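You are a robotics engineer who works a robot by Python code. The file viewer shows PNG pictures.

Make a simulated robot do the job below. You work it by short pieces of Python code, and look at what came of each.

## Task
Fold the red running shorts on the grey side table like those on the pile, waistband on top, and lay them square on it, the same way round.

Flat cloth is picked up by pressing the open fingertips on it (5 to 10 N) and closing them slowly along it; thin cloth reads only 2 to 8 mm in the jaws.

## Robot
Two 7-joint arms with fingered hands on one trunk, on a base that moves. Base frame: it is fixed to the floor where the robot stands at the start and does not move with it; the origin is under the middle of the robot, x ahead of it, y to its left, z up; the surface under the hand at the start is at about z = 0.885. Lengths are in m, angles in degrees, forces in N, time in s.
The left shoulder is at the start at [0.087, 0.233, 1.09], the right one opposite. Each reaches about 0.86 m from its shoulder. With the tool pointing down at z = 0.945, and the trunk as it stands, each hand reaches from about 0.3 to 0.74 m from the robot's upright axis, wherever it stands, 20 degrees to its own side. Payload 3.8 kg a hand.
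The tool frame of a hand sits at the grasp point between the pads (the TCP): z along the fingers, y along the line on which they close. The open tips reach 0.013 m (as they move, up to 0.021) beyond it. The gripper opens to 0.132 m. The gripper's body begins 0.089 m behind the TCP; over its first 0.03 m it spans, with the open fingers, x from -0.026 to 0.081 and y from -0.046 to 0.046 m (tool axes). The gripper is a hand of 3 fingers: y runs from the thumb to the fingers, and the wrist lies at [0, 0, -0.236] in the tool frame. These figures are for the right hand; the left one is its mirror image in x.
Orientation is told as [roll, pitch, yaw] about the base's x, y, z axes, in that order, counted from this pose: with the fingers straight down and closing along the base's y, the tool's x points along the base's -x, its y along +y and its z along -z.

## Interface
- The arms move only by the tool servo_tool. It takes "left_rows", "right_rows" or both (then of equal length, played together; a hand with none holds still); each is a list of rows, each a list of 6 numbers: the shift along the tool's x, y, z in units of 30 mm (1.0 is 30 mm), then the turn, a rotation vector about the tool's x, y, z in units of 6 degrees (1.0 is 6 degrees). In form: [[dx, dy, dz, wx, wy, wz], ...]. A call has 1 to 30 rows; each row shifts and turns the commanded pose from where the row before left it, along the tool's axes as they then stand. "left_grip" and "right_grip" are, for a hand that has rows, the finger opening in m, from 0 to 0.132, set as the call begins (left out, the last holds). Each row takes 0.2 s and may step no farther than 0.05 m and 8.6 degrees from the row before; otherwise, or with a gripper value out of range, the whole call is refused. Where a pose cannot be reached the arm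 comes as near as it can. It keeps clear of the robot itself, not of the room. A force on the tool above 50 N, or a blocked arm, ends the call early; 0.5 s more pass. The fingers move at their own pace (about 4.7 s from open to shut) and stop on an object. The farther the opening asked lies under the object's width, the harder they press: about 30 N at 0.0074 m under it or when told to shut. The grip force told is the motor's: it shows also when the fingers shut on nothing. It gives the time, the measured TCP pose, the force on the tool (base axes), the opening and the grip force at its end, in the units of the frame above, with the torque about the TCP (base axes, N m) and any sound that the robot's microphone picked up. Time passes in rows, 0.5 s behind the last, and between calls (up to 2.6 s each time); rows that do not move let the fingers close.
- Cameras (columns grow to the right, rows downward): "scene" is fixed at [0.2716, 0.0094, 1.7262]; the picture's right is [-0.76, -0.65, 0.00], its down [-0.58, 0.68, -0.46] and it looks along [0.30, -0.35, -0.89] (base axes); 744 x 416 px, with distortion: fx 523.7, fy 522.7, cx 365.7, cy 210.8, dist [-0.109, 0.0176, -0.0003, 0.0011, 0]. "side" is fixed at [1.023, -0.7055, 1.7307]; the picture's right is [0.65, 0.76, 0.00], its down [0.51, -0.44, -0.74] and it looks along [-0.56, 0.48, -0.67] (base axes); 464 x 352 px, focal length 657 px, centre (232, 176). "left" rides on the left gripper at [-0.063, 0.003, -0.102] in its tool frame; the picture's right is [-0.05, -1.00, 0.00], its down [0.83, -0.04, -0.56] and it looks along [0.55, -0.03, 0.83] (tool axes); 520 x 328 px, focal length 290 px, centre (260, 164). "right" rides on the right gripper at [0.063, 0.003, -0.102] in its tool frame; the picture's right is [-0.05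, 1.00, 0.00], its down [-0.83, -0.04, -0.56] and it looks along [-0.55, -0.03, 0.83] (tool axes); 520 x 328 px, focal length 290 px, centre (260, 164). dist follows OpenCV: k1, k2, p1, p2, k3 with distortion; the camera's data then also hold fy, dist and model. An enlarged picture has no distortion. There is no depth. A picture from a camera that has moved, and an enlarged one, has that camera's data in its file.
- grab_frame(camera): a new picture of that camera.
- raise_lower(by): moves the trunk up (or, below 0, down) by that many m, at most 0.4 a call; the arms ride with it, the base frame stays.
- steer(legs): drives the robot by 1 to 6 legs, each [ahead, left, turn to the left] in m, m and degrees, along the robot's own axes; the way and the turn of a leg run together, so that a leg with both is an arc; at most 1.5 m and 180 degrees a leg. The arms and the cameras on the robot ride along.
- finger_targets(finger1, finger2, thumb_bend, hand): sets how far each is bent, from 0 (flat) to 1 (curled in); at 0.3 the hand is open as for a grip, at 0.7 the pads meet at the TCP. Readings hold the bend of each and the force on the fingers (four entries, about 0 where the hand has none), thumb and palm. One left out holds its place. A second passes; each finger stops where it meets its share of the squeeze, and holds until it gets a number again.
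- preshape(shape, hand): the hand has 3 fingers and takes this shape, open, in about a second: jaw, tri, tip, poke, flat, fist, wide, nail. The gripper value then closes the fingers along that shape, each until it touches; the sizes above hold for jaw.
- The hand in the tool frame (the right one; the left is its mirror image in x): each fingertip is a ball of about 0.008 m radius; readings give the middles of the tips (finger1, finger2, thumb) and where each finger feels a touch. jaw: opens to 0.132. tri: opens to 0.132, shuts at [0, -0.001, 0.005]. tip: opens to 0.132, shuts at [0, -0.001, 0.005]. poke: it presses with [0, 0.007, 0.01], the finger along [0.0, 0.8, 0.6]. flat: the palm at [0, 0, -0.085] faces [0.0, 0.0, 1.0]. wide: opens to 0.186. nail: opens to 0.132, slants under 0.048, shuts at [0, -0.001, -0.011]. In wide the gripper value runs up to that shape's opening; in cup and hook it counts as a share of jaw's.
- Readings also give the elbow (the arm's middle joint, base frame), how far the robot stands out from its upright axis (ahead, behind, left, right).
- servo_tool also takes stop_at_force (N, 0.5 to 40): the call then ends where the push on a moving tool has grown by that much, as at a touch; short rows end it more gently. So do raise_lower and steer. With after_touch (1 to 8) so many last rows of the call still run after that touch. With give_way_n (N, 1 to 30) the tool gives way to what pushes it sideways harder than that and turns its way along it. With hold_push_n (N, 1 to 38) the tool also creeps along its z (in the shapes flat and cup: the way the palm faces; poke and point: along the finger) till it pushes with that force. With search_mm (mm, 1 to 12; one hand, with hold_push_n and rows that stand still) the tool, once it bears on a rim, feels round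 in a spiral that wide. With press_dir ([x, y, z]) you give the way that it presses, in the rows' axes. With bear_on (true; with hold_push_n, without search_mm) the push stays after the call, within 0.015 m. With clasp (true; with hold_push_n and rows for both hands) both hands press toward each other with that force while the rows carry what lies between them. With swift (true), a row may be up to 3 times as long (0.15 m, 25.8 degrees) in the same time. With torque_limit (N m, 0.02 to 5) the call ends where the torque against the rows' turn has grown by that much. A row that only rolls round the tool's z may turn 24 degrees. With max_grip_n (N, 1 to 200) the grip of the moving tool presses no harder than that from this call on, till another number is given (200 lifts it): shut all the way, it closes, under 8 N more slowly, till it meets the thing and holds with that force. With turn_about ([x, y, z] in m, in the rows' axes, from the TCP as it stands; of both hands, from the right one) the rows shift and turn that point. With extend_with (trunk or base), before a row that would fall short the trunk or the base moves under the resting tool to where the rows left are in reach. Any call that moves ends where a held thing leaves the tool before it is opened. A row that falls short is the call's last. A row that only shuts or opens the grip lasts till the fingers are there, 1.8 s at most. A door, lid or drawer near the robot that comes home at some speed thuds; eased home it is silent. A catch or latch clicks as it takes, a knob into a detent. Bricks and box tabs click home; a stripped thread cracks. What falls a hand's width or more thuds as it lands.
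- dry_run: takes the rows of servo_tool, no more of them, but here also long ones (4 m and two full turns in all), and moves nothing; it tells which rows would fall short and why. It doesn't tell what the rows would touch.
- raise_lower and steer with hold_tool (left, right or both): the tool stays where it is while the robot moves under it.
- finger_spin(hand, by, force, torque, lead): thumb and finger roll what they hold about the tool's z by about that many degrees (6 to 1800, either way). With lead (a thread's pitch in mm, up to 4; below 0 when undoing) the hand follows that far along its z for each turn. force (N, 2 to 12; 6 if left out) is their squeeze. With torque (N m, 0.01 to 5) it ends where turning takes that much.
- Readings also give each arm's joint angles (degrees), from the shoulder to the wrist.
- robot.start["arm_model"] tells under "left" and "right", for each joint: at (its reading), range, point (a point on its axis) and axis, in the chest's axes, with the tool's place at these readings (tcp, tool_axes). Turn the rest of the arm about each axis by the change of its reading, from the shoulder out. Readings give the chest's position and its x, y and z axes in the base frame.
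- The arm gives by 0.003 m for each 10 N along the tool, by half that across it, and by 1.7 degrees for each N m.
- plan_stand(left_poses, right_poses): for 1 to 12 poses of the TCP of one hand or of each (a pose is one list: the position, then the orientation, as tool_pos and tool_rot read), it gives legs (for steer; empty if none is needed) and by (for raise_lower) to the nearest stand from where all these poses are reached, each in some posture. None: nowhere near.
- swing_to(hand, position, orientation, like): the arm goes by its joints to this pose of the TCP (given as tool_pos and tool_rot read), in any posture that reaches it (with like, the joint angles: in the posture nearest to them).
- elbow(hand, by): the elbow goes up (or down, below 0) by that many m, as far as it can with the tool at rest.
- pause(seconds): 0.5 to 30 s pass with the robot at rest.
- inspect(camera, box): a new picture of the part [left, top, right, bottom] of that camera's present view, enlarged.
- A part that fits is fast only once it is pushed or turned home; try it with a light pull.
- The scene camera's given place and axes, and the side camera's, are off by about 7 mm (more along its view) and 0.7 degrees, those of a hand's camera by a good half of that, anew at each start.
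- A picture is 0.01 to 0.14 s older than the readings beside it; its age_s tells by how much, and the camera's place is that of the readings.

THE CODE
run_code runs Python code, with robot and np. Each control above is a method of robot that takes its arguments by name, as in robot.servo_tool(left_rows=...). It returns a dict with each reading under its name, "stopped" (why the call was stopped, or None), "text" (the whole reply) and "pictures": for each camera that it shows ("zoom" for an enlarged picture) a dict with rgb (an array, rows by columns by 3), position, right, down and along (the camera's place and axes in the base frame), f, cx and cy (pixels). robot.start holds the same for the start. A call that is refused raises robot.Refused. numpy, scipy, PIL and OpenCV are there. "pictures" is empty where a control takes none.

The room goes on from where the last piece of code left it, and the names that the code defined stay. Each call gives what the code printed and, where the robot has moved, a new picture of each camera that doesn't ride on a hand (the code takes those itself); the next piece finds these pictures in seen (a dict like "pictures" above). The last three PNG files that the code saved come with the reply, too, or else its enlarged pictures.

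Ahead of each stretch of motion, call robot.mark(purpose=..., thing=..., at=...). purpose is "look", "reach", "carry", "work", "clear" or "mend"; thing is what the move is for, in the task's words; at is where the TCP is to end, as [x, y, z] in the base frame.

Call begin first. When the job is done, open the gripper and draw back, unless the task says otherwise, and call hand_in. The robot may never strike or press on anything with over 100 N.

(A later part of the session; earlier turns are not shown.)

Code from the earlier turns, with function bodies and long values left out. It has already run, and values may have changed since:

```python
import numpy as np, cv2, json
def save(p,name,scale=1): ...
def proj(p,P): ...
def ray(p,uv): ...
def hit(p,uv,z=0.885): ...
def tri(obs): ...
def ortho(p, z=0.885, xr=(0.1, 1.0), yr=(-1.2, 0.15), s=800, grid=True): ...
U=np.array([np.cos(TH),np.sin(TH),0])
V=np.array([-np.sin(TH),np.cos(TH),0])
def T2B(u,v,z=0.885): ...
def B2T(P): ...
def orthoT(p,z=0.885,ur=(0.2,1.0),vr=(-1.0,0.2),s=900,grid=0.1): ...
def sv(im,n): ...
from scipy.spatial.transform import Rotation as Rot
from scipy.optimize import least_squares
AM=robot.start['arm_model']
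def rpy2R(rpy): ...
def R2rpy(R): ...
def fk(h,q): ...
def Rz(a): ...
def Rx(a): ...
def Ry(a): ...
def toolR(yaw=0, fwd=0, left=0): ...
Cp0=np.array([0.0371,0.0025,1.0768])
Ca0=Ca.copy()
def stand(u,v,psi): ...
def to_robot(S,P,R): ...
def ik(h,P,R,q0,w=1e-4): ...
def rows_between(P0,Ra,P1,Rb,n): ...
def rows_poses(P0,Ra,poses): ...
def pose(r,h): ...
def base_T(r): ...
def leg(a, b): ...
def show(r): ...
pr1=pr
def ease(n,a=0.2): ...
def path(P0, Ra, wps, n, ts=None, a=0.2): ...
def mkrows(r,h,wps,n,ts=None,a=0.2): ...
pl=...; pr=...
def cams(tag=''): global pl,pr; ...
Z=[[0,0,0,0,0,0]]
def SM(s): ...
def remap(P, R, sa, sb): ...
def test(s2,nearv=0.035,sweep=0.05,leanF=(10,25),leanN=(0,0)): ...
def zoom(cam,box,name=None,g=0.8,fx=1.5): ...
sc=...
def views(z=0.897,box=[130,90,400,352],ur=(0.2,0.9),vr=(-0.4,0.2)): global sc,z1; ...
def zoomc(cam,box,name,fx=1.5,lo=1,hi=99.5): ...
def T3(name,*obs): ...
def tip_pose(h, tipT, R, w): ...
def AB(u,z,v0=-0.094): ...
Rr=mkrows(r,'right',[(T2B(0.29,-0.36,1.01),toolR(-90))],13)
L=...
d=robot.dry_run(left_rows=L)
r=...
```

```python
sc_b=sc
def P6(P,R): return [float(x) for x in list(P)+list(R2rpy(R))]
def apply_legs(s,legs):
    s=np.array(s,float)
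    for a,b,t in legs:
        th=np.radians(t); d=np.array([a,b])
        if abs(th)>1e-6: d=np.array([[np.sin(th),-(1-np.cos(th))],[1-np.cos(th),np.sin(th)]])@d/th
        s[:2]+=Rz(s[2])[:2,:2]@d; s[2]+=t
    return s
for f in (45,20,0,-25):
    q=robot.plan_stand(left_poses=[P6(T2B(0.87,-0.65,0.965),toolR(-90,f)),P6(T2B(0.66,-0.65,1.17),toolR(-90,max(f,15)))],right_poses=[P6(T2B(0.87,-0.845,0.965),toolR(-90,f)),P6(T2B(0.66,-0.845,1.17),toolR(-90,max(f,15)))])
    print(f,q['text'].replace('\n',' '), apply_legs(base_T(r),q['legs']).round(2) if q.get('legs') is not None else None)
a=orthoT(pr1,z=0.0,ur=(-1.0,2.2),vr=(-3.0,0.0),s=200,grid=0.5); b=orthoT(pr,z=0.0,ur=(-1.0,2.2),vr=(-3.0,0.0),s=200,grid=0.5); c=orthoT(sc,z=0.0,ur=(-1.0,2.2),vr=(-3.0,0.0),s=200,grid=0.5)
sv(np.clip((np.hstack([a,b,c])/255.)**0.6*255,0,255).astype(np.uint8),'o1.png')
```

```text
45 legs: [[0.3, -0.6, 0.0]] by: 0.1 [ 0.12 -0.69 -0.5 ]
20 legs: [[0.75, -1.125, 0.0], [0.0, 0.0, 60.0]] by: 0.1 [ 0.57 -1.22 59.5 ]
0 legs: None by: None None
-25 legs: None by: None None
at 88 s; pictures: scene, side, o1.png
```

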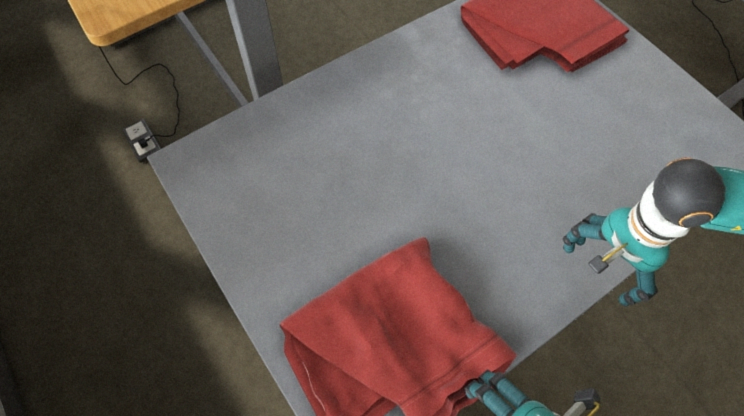

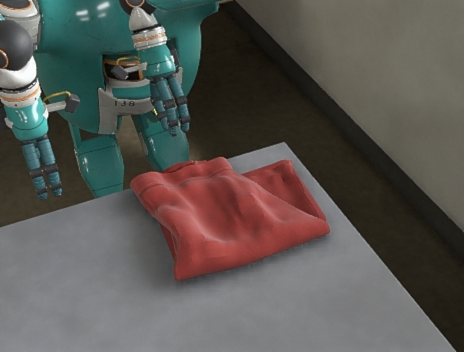

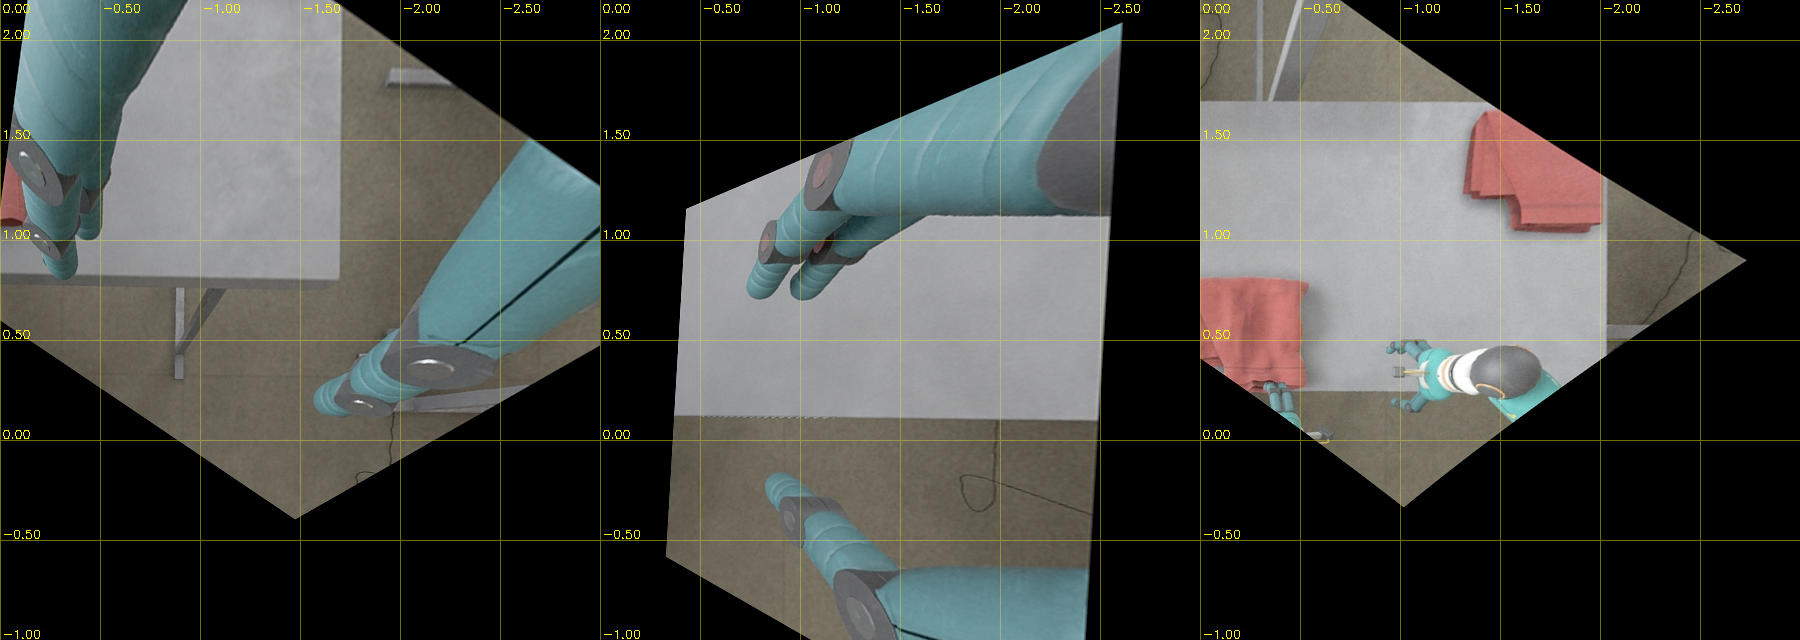

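```python
def segdist(a,b,c,d):
    t=np.linspace(0,1,15)[:,None]; A=a+(b-a)*t; B=c+(d-c)*t
    return np.linalg.norm(A[:,None]-B[None],axis=2).min()
def caps(h,q):
    p,R,pts=fk(h,q); p=Cp0+Ca0@p; R=Ca0@R; pts=Cp0+pts@Ca0.T
    cam=p+R@np.array([-0.068 if h=='left' else 0.068,0,-0.11])
    return {'up':(pts[1],pts[3],0.058),'fore':(pts[3],pts[5],0.05),'hand':(pts[5],p-R[:,2]*0.11,0.047),'fing':(p-R[:,2]*0.09,p,0.035),'cam':(cam,cam,0.025)}
def ik2(h,P,R,q0,ez=None):
    lo,hi=np.array(AM[h]['range']).T; q0=np.clip(np.array(q0,float),lo+.5,hi-.5)
    wz=(P-R[:,2]*0.236)[2]; ez=1.09+0.5*(wz-1.09)+0.03
    def f(q):
        p,Rr,pts=fk(h,q)
        return np.r_[(Cp0+Ca0@p-P)*10,Rot.from_matrix(Ca0@Rr@R.T).as_rotvec()*2,0.1*((Cp0+Ca0@pts[3])[2]-ez),1e-5*(q-q0)]
    s=least_squares(f,q0,bounds=(lo,hi),x_scale=30); p,Rr,pts=fk(h,s.x)
    return s.x,np.linalg.norm(Cp0+Ca0@p-P)
def check(sB,PL,RL,PR,RR,qL=(125,50,-78,90,-80,90,0),qR=(125,50,-78,110,-80,90,-70)):
    S=SM(sB); a,ea=ik2('left',*to_robot(S,PL,RL),qL); b,eb=ik2('right',*to_robot(S,PR,RR),qR)
    A,B=caps('left',a),caps('right',b)
    m=min((segdist(A[i][0],A[i][1],B[j][0],B[j][1])-A[i][2]-B[j][2],i,j) for i in A for j in B)
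    tor=(np.array([0.01,0,0.85]),np.array([0.04,0,1.13]))
    mt=min(segdist(X[i][0],X[i][1],*tor)-X[i][2]-0.17 for X in (A,B) for i in ('fore','hand','fing','cam'))
    print('   L',a.round(0),round(ea,3),'R',b.round(0),round(eb,3),'clear',round(m[0],3),m[1:],'torso',round(mt,3))
for sB in [(0.62,-1.19,55),(0.70,-1.19,62),(0.76,-1.19,70),(0.82,-1.19,85)]:
    print(sB)
    for (u,z,f) in [(0.655,1.21,-25),(0.875,0.965,-40),(0.93,0.99,-35),(0.70,0.96,0)]:
        check(sB,T2B(u,-0.665,z),toolR(90,f),T2B(u,-0.84,z),toolR(-90,f))
```

```text
(0.62, -1.19, 55)
   L [ 170.   62. -122.   77.  -52.  115.  -20.] 0.037 R [151.  27. -61.  71. -45.  94. -32.] 0.0 clear 0.036 ('fore', 'cam') torso 0.122
   L [ 138.    8. -147.   24.  -34.  115.  -31.] 0.01 R [118.  61. -79.  98. -42.  71. -68.] 0.0 clear 0.026 ('hand', 'cam') torso 0.132
   L [ 137.    5. -147.   13.  -31.  115.  -33.] 0.028 R [122.  63. -80.  92. -43.  80. -72.] 0.0 clear 0.017 ('hand', 'cam') torso 0.12
   L [120.  80. -77. 109. -73.  93.   2.] 0.0 R [132.  21. -70.  97. -75.  93. -19.] 0.0 clear 0.035 ('hand', 'cam') torso 0.098
(0.7, -1.19, 62)
   L [ 170.   66. -118.   82.  -56.  115.  -25.] 0.04 R [152.  23. -58.  71. -50.  91. -21.] 0.0 clear 0.029 ('fore', 'cam') torso 0.126
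   L [ 139.   15. -127.   39.  -51.  115.  -25.] 0.0 R [117.  64. -76. 112. -48.  61. -53.] 0.0 clear 0.035 ('hand', 'cam') torso 0.143
   L [ 141.    4. -147.   20.  -31.  115.  -35.] 0.009 R [121.  69. -76. 107. -46.  71. -56.] 0.0 clear 0.027 ('hand', 'cam') torso 0.111
   L [120.  83. -76. 112. -73.  93.  -5.] 0.0 R [133.  15. -69.  94. -75.  93.  -9.] 0.0 clear 0.035 ('hand', 'cam') torso 0.085
(0.76, -1.19, 70)
   L [ 170.   63. -119.   80.  -58.  115.  -34.] 0.031 R [152.  21. -58.  70. -54.  90. -13.] 0.0 clear 0.021 ('fore', 'cam') torso 0.132
   L [ 139.   17. -114.   48.  -61.  115.  -23.] 0.0 R [116.  67. -74. 121. -55.  55. -38.] 0.0 clear 0.035 ('hand', 'cam') torso 0.139
   L [ 143.    0. -147.   21.  -31.  115.  -39.] 0.003 R [119.  74. -73. 119. -51.  65. -43.] 0.0 clear 0.032 ('fore', 'hand') torso 0.096
   L [120.  80. -77. 110. -73.  93. -13.] 0.0 R [134.  13. -70.  91. -75.  93.  -2.] 0.0 clear 0.035 ('hand', 'cam') torso 0.086
(0.82, -1.19, 85)
   L [ 170.   45. -125.   63.  -54.  115.  -54.] 0.001 R [151.  27. -59.  74. -58.  89.  -1.] 0.0 clear -0.007 ('fore', 'hand') torso 0.148
   L [ 141.    3. -114.   36.  -65.  115.  -35.] 0.0 R [112.  78. -69. 135. -66.  50. -17.] 0.0 clear 0.035 ('hand', 'cam') torso 0.097
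   L [ 143.  -11. -147.   12.  -32.  115.  -48.] 0.009 R [115.  87. -67. 133. -56.  59. -25.] 0.0 clear 0.013 ('fore', 'hand') torso 0.055
   L [123.  66. -78.  99. -74.  93. -24.] 0.0 R [132.  19. -71.  93. -75.  93.   9.] 0.0 clear 0.035 ('hand', 'cam') torso 0.103
at 88 s; pictures: none, as the robot has not moved
```

```python
for sB in [(0.62,-1.19,55),(0.68,-1.19,62),(0.68,-1.19,72)]:
    print(sB)
    for (u,z,f) in [(0.655,1.21,15),(0.76,1.09,0),(0.875,0.965,-20),(0.93,1.0,-15)]:
        check(sB,T2B(u,-0.665,z),toolR(90,f),T2B(u,-0.84,z),toolR(-90,f))
sA=(-0.03,-0.08,0); print('A')
for (u,z,f) in [(0.505,0.91,-10),(0.42,1.1,5),(0.42,1.21,20),(0.5,1.21,20)]:
    check(sA,T2B(u,0.01,z),toolR(90,f),T2B(u,-0.165,z),toolR(-90,f),qL=(125,50,-78,90,-80,90,40),qR=(125,50,-78,110,-80,90,-110))
```

```text
(0.62, -1.19, 55)
   L [ 170.   85. -104.   88.  -51.  103.  -14.] 0.0 R [170.  10. -76.  53. -53. 115. -40.] 0.007 clear 0.041 ('hand', 'cam') torso 0.074
   L [139.  67. -81.  87. -64. 105.  -1.] 0.0 R [141.  30. -63.  89. -64. 105. -29.] 0.0 clear 0.035 ('hand', 'cam') torso 0.128
   L [130.  31. -88.  50. -75. 112.  -9.] 0.0 R [124.  55. -76. 102. -60.  80. -52.] 0.0 clear 0.035 ('hand', 'cam') torso 0.202
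   L [134.  12. -90.  11. -77. 114. -29.] 0.0 R [127.  59. -76.  97. -59.  88. -57.] 0.0 clear 0.035 ('hand', 'cam') torso 0.133
(0.68, -1.19, 62)
   L [ 170.   84. -105.   86.  -49.  103.  -21.] 0.0 R [170.   8. -75.  51. -53. 115. -33.] 0.012 clear 0.043 ('hand', 'cam') torso 0.066
   L [139.  67. -80.  89. -64. 105.  -6.] 0.0 R [141.  29. -62.  91. -64. 105. -18.] 0.0 clear 0.035 ('hand', 'cam') torso 0.111
   L [129.  32. -84.  59. -77. 112.  -8.] 0.0 R [123.  58. -74. 111. -62.  76. -38.] 0.0 clear 0.035 ('hand', 'cam') torso 0.168
   L [136.  22. -91.  39. -70. 110. -18.] 0.0 R [127.  63. -74. 108. -60.  85. -44.] 0.0 clear 0.035 ('hand', 'cam') torso 0.164
(0.68, -1.19, 72)
   L [158.  71. -92.  78. -50. 102. -25.] 0.0 R [170.  16. -83.  57. -47. 115. -27.] 0.006 clear 0.038 ('hand', 'cam') torso 0.096
   L [139.  51. -78.  77. -66. 105. -12.] 0.0 R [139.  40. -62. 100. -61. 104. -10.] 0.0 clear 0.035 ('hand', 'cam') torso 0.11
   L [136.  11. -96.  33. -70. 109. -24.] 0.0 R [120.  72. -72. 121. -62.  75. -33.] 0.0 clear 0.035 ('hand', 'cam') torso 0.13
   L [138.  -0. -88.  11. -77. 110. -33.] 0.011 R [125.  78. -73. 117. -58.  84. -39.] 0.0 clear 0.025 ('hand', 'cam') torso 0.085
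A
   L [121.  48. -83.  79. -70.  94.  57.] 0.0 R [ 121.   48.  -83.   79.  -70.   94. -123.] 0.0 clear 0.035 ('hand', 'cam') torso 0.253
   L [139.  59. -70.  99. -65. 104.  76.] 0.0 R [ 139.   59.  -70.   99.  -65.  104. -104.] 0.0 clear 0.035 ('hand', 'cam') torso 0.2
   L [150.  58. -66.  94. -70. 110.  74.] 0.0 R [ 150.   58.  -66.   94.  -70.  110. -106.] 0.0 clear 0.035 ('hand', 'cam') torso 0.207
   L [150.  53. -74.  78. -76. 106.  60.] 0.0 R [ 150.   53.  -74.   78.  -76.  106. -120.] 0.0 clear 0.035 ('hand', 'cam') torso 0.232
at 88 s; pictures: none, as the robot has not moved
```

```python
sA=np.array([-0.035,-0.08,0.0]); sN=base_T(r)
hl=remap(T2B(0.50,0.008,0.975),toolR(90,-6),sN,sA); hr=remap(T2B(0.492,-0.163,0.975),toolR(-90,-6),sN,sA)
print(B2T(hl[0]),B2T(hr[0]))
robot.mark(purpose='reach',thing='folded red running shorts (far crease)',at=[float(x) for x in T2B(0.50,0.008,0.91)])
L=mkrows(r,'left',[(T2B(0.28,-0.06,1.0),toolR(-29,15)),(T2B(0.325,-0.02,0.995),toolR(30,3)),hl],25,ts=[1/3,2/3,1],a=0.1)
Rr=mkrows(r,'right',[(T2B(0.32,-0.30,1.0),toolR(-90,-2)),hr],25,ts=[0.55,1])
d=robot.dry_run(left_rows=L,right_rows=Rr); print(d['text'][:400])
if d['text'].startswith('every row is in reach'):
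    r=robot.servo_tool(left_rows=L,right_rows=Rr,left_grip=0.057,right_grip=0.057); show(r)
    r=robot.steer(legs=[leg(base_T(r),sA)]); show(r); cams()
    a=orthoT(pl,z=0.90,ur=(0.40,0.60),vr=(-0.14,0.10),s=2500,grid=0.02); b=orthoT(pr,z=0.90,ur=(0.40,0.60),vr=(-0.30,-0.06),s=2500,grid=0.02)
    sv(np.hstack([a,b]),'o1.png')
```

```text
[ 0.36570835 -0.00188499  0.975     ] [ 0.35621642 -0.17280867  0.975     ]
every row is in reach
left fingertips at the last pose, as now bent (base frame): [[0.322, -0.075, 0.974], [0.315, -0.098, 0.974], [0.389, -0.107, 0.967]]
right fingertips at the last pose, as now bent (base frame): [[0.353, -0.261, 0.964], [0.346, -0.284, 0.964], [0.247, -0.244, 0.976]]
stopped: None t 93.7 base [-0.17  -0.085 -0.5  ] chest [-0.1469, -0.0465, 1.0773]
left T [ 0.3672 -0.0018  0.9743] rot [ 5.9  0.  89.3] F [0.0, 0.0, 0.3] open 0.0564 gf 0.0 ff [0.0, 0.0, 0.0, 0.0, 0.0, 0.0] q [132.5, 50.1, -89.1, 80.4, -64.0, 92.5, 57.0]
right T [ 0.3563 -0.1721  0.9749] rot [ -6.2   0.  -90.2] F [0.1, -0.7, -0.3] open 0.0566 gf 0.1 ff [0.1, 0.0, 0.0, 0.1, 0.1, 0.1] q [120.9, 49.7, -69.7, 83.2, -74.4, 103.0, -117.1]
stopped: None t 95.5 base [-0.039 -0.081  0.4  ] chest [-0.0174, -0.0747, 1.0772]
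left T [0.4984 0.0088 0.9749] rot [ 6.1  0.1 89.7] F [-0.1, 0.0, 0.4] open 0.0564 gf 0.0 ff [0.0, 0.0, 0.0, 0.0, 0.1, 0.0] q [132.4, 50.0, -89.0, 80.2, -63.8, 92.7, 56.8]
right T [ 0.4892 -0.162   0.9748] rot [ -6.2   0.  -89.7] F [0.4, -0.7, 0.2] open 0.0569 gf 0.0 ff [0.1, 0.0, 0.0, 0.1, 0.0, 0.0] q [120.8, 49.8, -69.7, 83.4, -74.4, 102.9, -117.0]
at 96 s; pictures: scene, side, hands.png, o1.png
```

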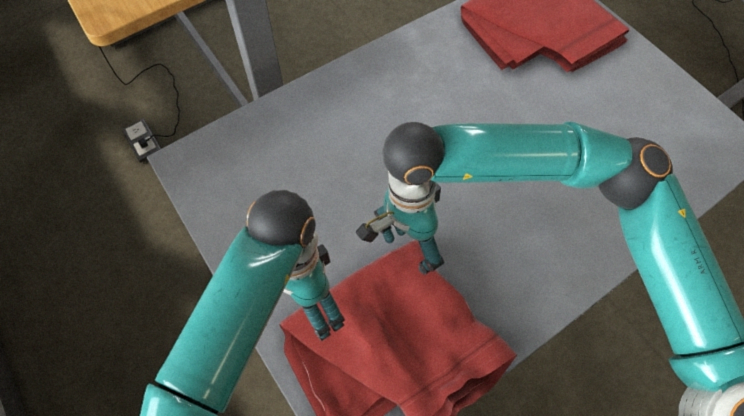

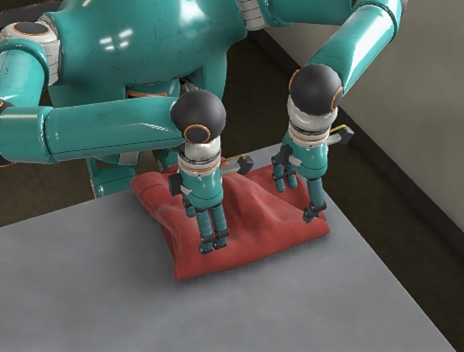

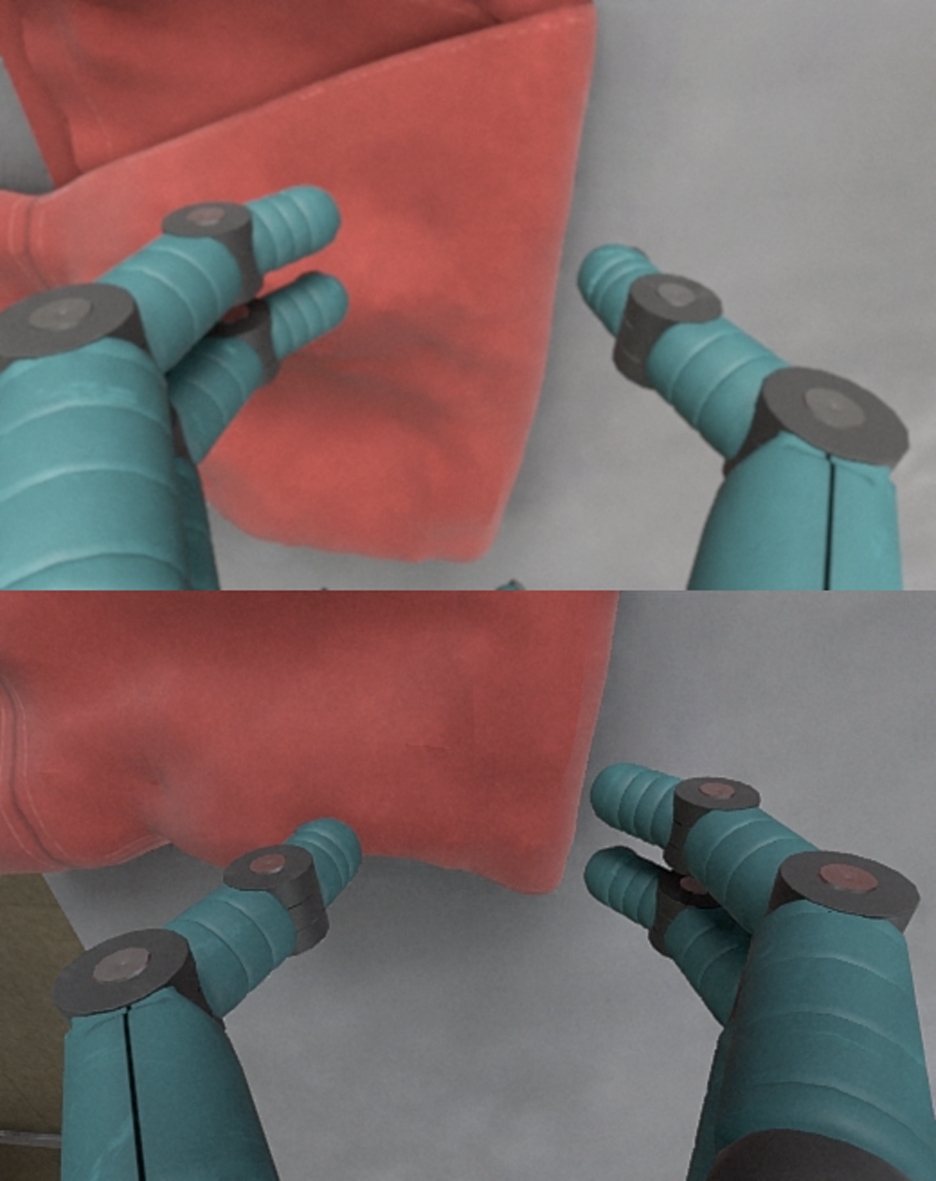

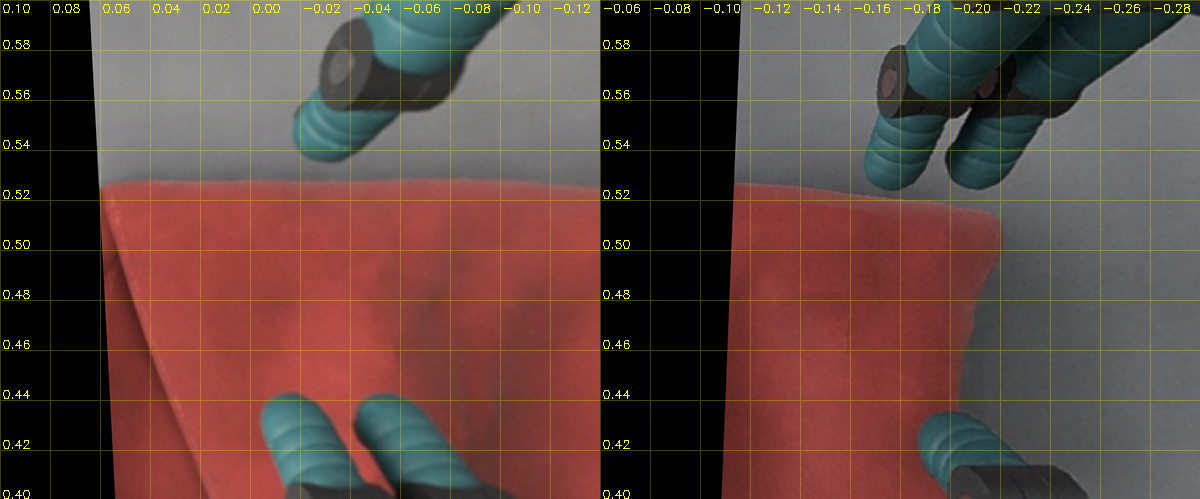

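```python
L=mkrows(r,'left',[(T2B(0.5015,0.003,0.913),toolR(90,-8))],7)
Rr=mkrows(r,'right',[(T2B(0.497,-0.163,0.912),toolR(-92,-8))],7)
r=robot.servo_tool(left_rows=L,right_rows=Rr); show(r)
r=robot.servo_tool(left_rows=Z*6,right_rows=Z*6,hold_push_n=7); show(r)
def tq(r):
    for h in ('left','right'):
        P,R=pose(r,h); print(h,'torque tool',(R.T@np.array(r[h+'_ft_torque'])).round(3),'force tool',(R.T@np.array(r[h+'_force'])).round(2))
tq(r); cams()
```

```text
stopped: None t 97.4 base [-0.038 -0.081  0.4  ] chest [-0.0167, -0.075, 1.0773]
left T [0.5025 0.0033 0.9126] rot [ 8.   0.1 89.8] F [0.0, 0.1, 0.6] open 0.0564 gf 0.2 ff [0.1, 0.0, 0.1, 0.0, 0.0, 0.0] q [126.7, 47.6, -90.4, 79.9, -66.3, 88.1, 56.6]
right T [ 0.4979 -0.163   0.912 ] rot [ -7.8  -0.3 -91.7] F [0.4, -0.2, 0.6] open 0.0571 gf 0.0 ff [0.1, 0.1, 0.0, 0.0, 0.1, 0.0] q [115.0, 48.3, -71.7, 82.8, -77.8, 98.4, -116.9]
stopped: None t 99.4 base [-0.038 -0.081  0.4  ] chest [-0.0172, -0.0748, 1.0774]
left T [0.5011 0.0025 0.9064] rot [ 7.6  0.2 89.7] F [1.2, 0.4, 6.7] open 0.0566 gf 0.1 ff [0.1, 0.0, 0.0, 0.1, 5.2, 0.1] q [126.1, 47.6, -90.5, 80.8, -66.9, 87.1, 57.1]
right T [ 0.4967 -0.1624  0.9049] rot [ -7.7  -0.4 -92. ] F [1.3, -0.5, 6.5] open 0.0571 gf 0.0 ff [1.0, 4.3, 0.0, 0.0, 0.0, 0.0] q [114.4, 48.2, -71.9, 83.2, -78.4, 97.7, -116.3]
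left_touch [None, None, [0.0009, -0.0408, 0.014]]
right_touch [[0.0096, 0.0362, 0.0143], [-0.0136, 0.0374, 0.0141], None]
left torque tool [ 0.168  0.01  -0.028] force tool [-0.68 -0.16 -6.78]
right torque tool [-0.063 -0.037 -0.025] force tool [-0.14  0.51 -6.63]
at 99 s; pictures: scene, side, hands.png
```

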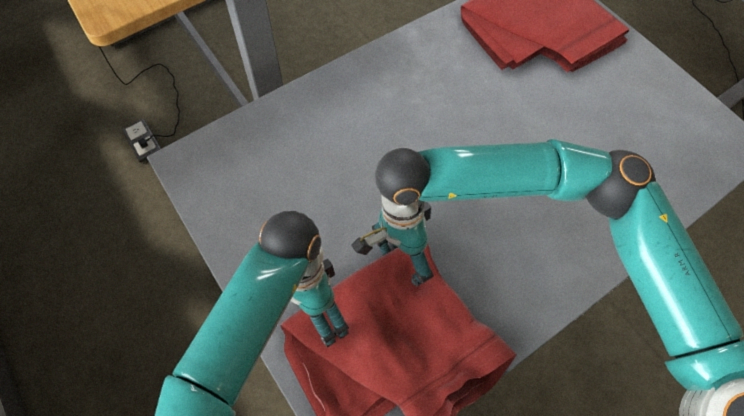

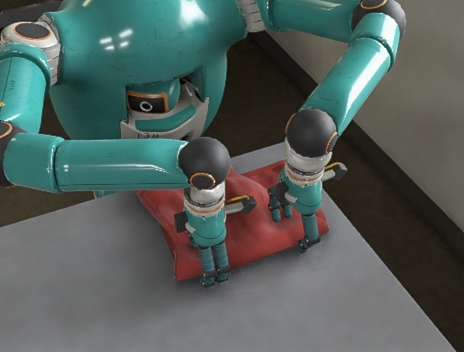

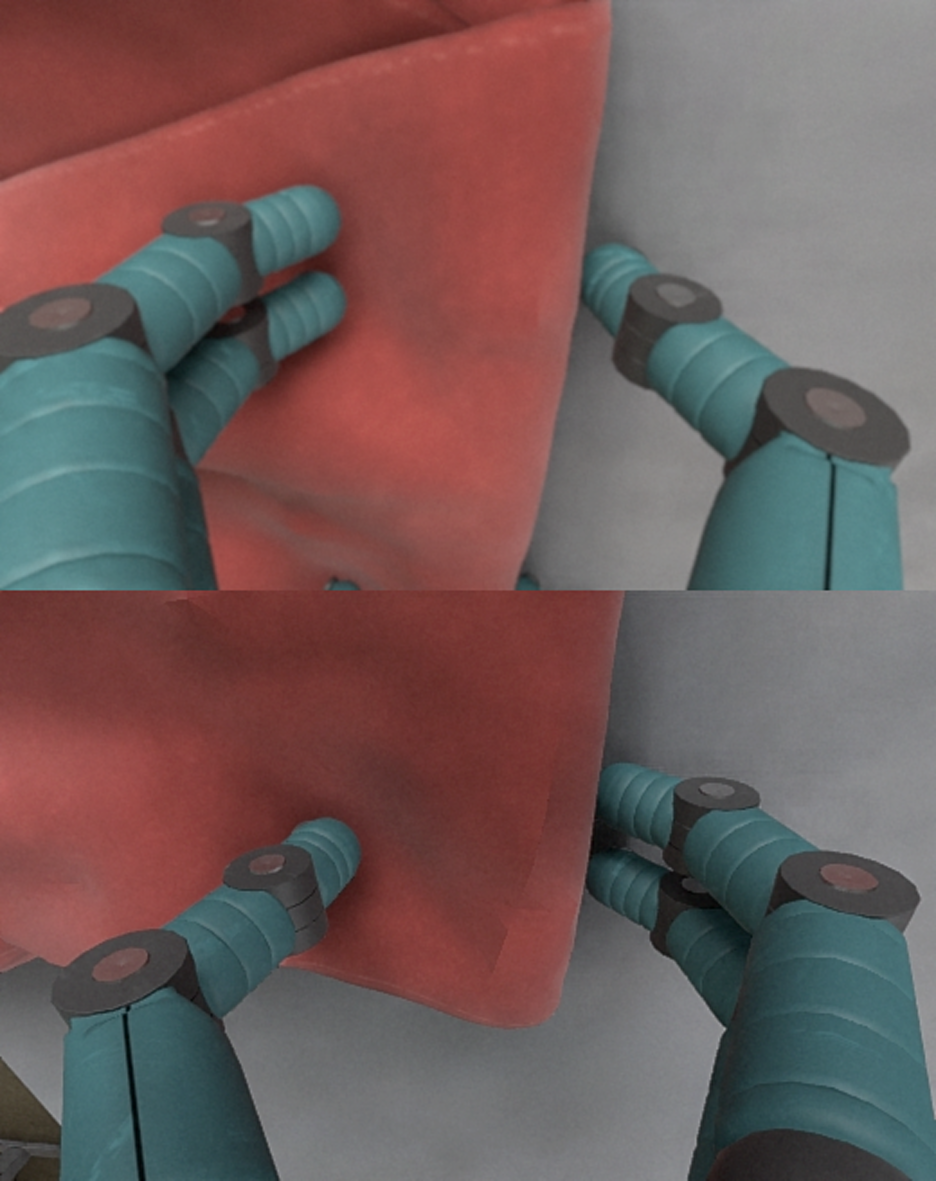

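```python
robot.mark(purpose='work',thing='folded red running shorts (pinch the crease)',at=[float(x) for x in T2B(0.483,0.003,0.906)])
def shiftrows(r,h,dT,n):
    P,R=pose(r,h); d=R.T@(dT[0]*U+dT[1]*V+np.array([0,0,dT[2]]))/0.03/n
    return [[float(d[0]),float(d[1]),float(d[2]),0,0,0]]*n
r=robot.servo_tool(left_rows=shiftrows(r,'left',(-0.018,0,0),8)+Z*5,right_rows=shiftrows(r,'right',(-0.018,0,0),8)+Z*5,left_grip=0.0,right_grip=0.0,hold_push_n=7); show(r)
print(r['left_fingertips'],r['right_fingertips']); cams(); z1=zoom('side',[130,150,360,320],'o1.png',fx=2.4)
```

```text
stopped: None t 102.6 base [-0.038 -0.081  0.4  ] chest [-0.0171, -0.0749, 1.0776]
left T [0.4822 0.0019 0.9071] rot [ 8.1  0.2 89.7] F [-2.0, -0.6, 5.7] open 0.0187 gf 29.9 ff [0.0, 0.0, 0.0, 0.0, 0.0, 0.0] q [126.4, 49.4, -90.2, 85.6, -66.5, 86.5, 60.1]
right T [ 0.4792 -0.1623  0.9045] rot [ -8.   -0.1 -92.1] F [2.0, 0.2, 6.2] open 0.0127 gf 30.2 ff [0.0, 0.0, 0.0, 0.1, 0.0, 0.0] q [113.7, 49.9, -71.3, 88.0, -77.6, 97.3, -113.3]
[[-0.0121, 0.0135, 0.0044], [0.0116, 0.013, 0.0045], [-0.0003, -0.0113, 0.0016]] [[0.0117, 0.0079, 0.0048], [-0.0116, 0.0087, 0.0052], [-0.0003, -0.0224, 0.0041]]
at 105 s; pictures: scene, side, hands.png, o1.png
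```

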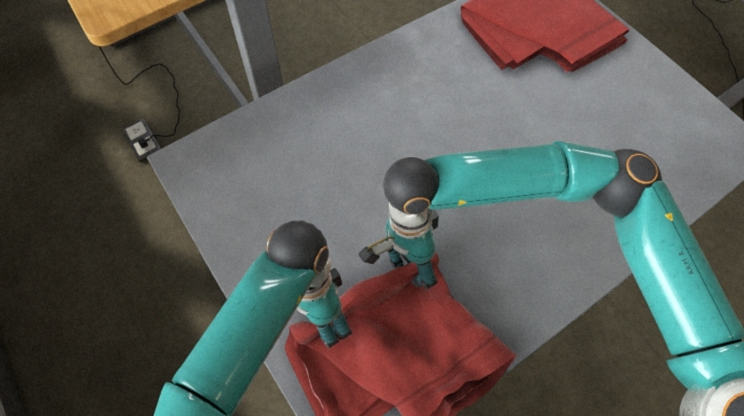

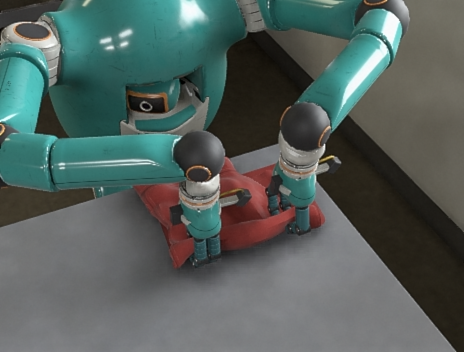

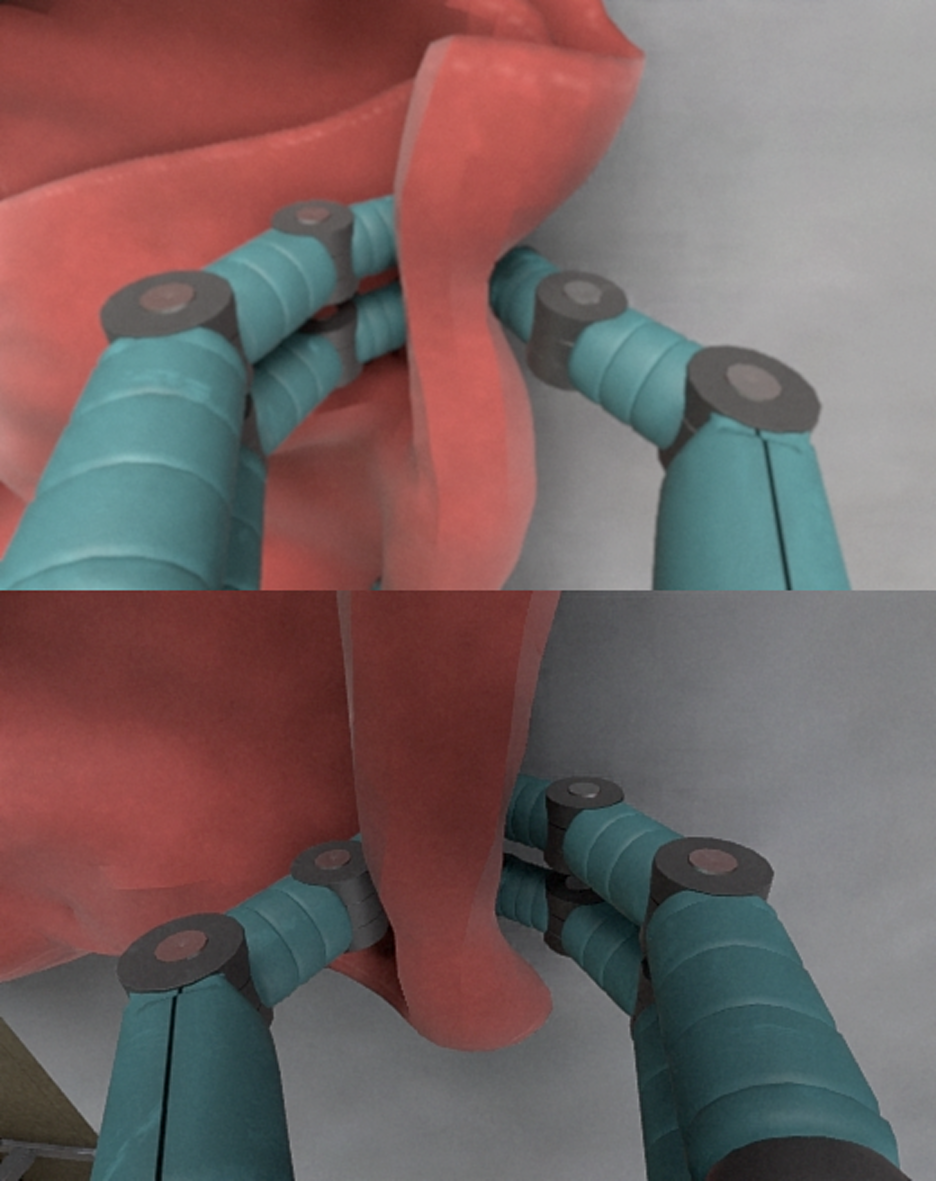

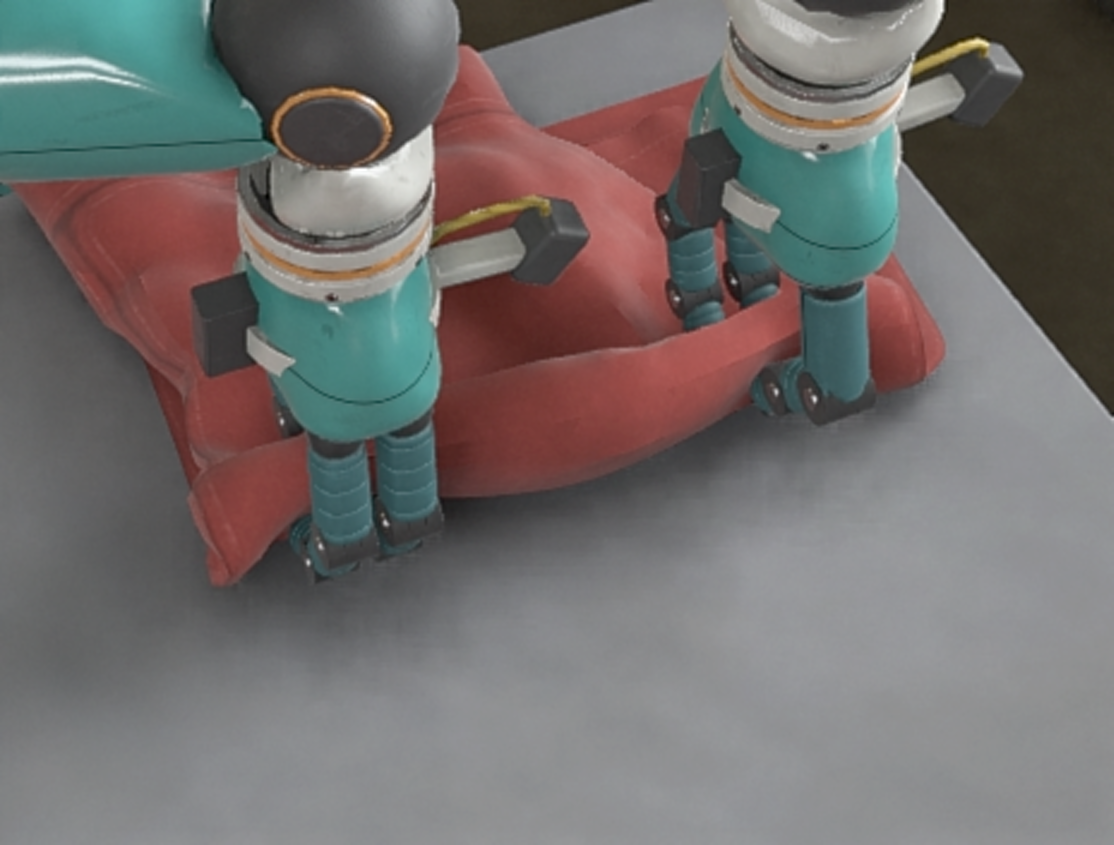

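```python
robot.mark(purpose='carry',thing='folded red running shorts (onto the pile)',at=[float(x) for x in T2B(0.865,-0.672,0.965)])
L=mkrows(r,'left',[(T2B(0.468,0.002,0.98),toolR(90,-6)),(T2B(0.445,0.002,1.10),toolR(90,0)),(T2B(0.45,0.002,1.215),toolR(90,10))],18)
Rr=mkrows(r,'right',[(T2B(0.465,-0.163,0.978),toolR(-92,-6)),(T2B(0.442,-0.163,1.098),toolR(-92,0)),(T2B(0.447,-0.163,1.213),toolR(-92,10))],18)
d=robot.dry_run(left_rows=L,right_rows=Rr); print(d['text'][:400])
if d['text'].startswith('every row is in reach'):
    r=robot.servo_tool(left_rows=L,right_rows=Rr); show(r); cams(); z1=zoom('side',[60,0,380,260],'o1.png',fx=2.4)
```

```text
every row is in reach
left fingertips at the last pose, as now bent (base frame): [[0.427, -0.1, 1.206], [0.421, -0.123, 1.206], [0.447, -0.118, 1.213]]
right fingertips at the last pose, as now bent (base frame): [[0.4, -0.264, 1.206], [0.392, -0.287, 1.207], [0.37, -0.267, 1.203]]
stopped: None t 109.7 base [-0.038 -0.081  0.4  ] chest [-0.0164, -0.0751, 1.0773]
left T [0.4509 0.0019 1.2122] rot [-9.7 -0.1 90.1] F [-0.4, -0.6, -1.3] open 0.0175 gf 29.6 ff [0.0, 0.1, 0.0, 0.0, 0.0, 0.0] q [155.2, 51.8, -80.3, 75.1, -62.3, 109.2, 61.5]
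right T [ 0.4459 -0.163   1.2092] rot [  9.7   0.1 -92. ] F [0.4, 1.1, -2.4] open 0.012 gf 30.0 ff [0.0, 0.0, 0.0, 0.0, 0.0, 0.0] q [153.1, 54.0, -76.8, 78.2, -63.6, 110.8, -114.5]
at 111 s; pictures: scene, side, hands.png, o1.png
```

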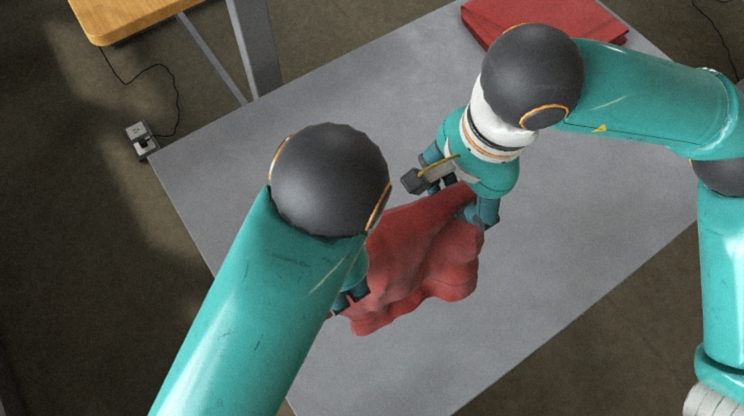

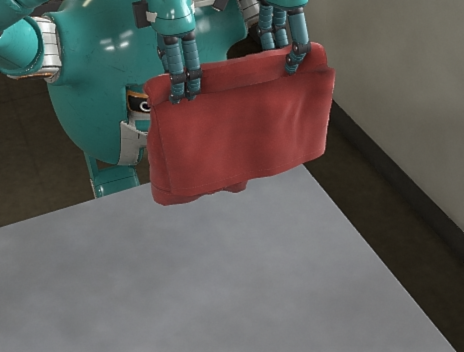

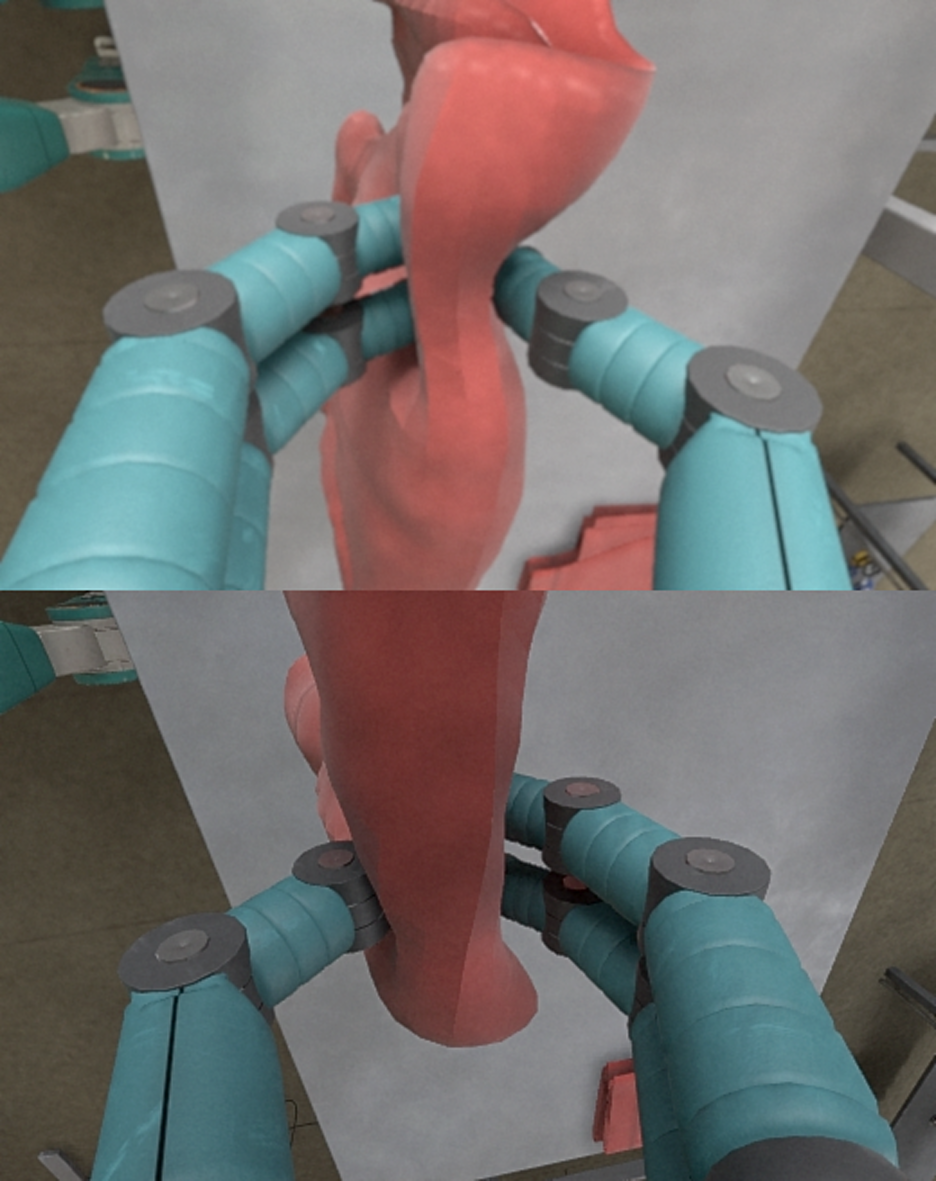

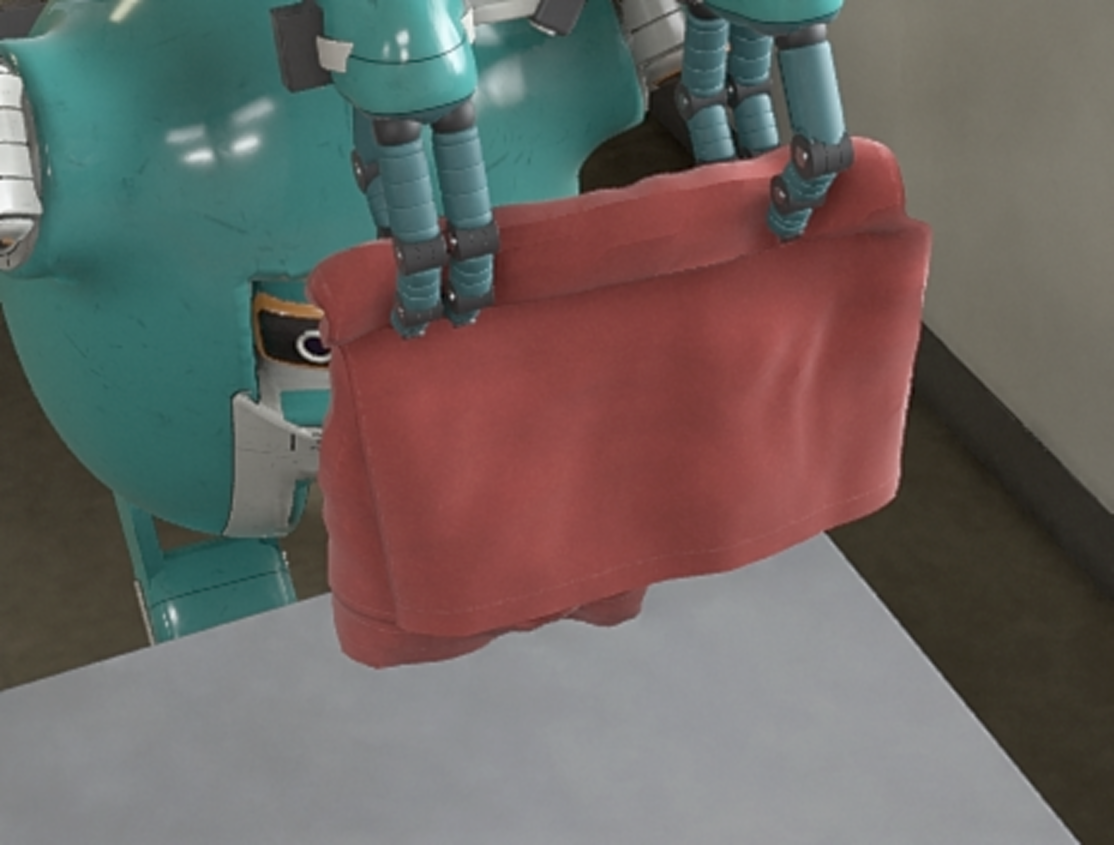

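```python
def hit_u(p,uv,u):
    o,d=ray(p,uv); t=(u-o@U)/(d@U); return B2T(o+t*d).round(3)
zh=z1
for nm,px in [('hem R',(402,632)),('hem L',(896,503)),('band R',(378,668)),('band L',(640,618)),('top R',(310,278)),('top L',(885,143)),('thumb',(790,232)),('finger',(410,328))]:
    print(nm,[list(hit_u(zh,(px[0]/2.4,px[1]/2.4),u)) for u in (0.44,0.48)])
r=robot.steer(legs=[leg(base_T(r),(-0.04,-0.42,0)),leg((-0.04,-0.42,0),(-0.04,-0.80,12))]); show(r); cams()
a=orthoT(pl,z=0.0,ur=(-0.6,1.8),vr=(-2.6,-0.4),s=250,grid=0.2); b=orthoT(pr,z=0.0,ur=(-0.6,1.8),vr=(-2.6,-0.4),s=250,grid=0.2)
sv(np.clip((np.hstack([a,b])/255.)**0.6*255,0,255).astype(np.uint8),'o1.png')
```

```text
hem R [[np.float64(0.44), np.float64(-0.173), np.float64(1.002)], [np.float64(0.48), np.float64(-0.187), np.float64(1.042)]]
hem L [[np.float64(0.44), np.float64(0.114), np.float64(0.98)], [np.float64(0.48), np.float64(0.085), np.float64(1.022)]]
band R [[np.float64(0.44), np.float64(-0.188), np.float64(0.983)], [np.float64(0.48), np.float64(-0.2), np.float64(1.024)]]
band L [[np.float64(0.44), np.float64(-0.041), np.float64(0.958)], [np.float64(0.48), np.float64(-0.062), np.float64(1.0)]]
top R [[np.float64(0.44), np.float64(-0.201), np.float64(1.22)], [np.float64(0.48), np.float64(-0.213), np.float64(1.247)]]
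top L [[np.float64(0.44), np.float64(0.083), np.float64(1.212)], [np.float64(0.48), np.float64(0.055), np.float64(1.24)]]
thumb [[np.float64(0.44), np.float64(0.034), np.float64(1.177)], [np.float64(0.48), np.float64(0.009), np.float64(1.207)]]
finger [[np.float64(0.44), np.float64(-0.158), np.float64(1.181)], [np.float64(0.48), np.float64(-0.172), np.float64(1.211)]]
stopped: None t 117.7 base [-0.041 -0.795 11.9  ] chest [-0.2047, -0.7595, 1.0773]
left T [ 0.4214 -0.6198  1.2121] rot [-9.700e+00 -1.000e-01  1.016e+02] F [-0.2, -0.6, -1.3] open 0.0175 gf 29.4 ff [0.1, 0.1, 0.0, 0.0, 0.0, 0.1] q [155.2, 51.8, -80.3, 75.1, -62.3, 109.2, 61.5]
right T [ 0.4503 -0.7821  1.2088] rot [ 10.   -0.1 -80.1] F [-0.1, 1.2, -2.0] open 0.012 gf 30.4 ff [0.0, 0.0, 0.0, 0.1, 0.0, 0.0] q [153.1, 54.0, -76.8, 78.5, -64.0, 110.7, -114.7]
at 119 s; pictures: scene, side, hands.png, o1.png
```

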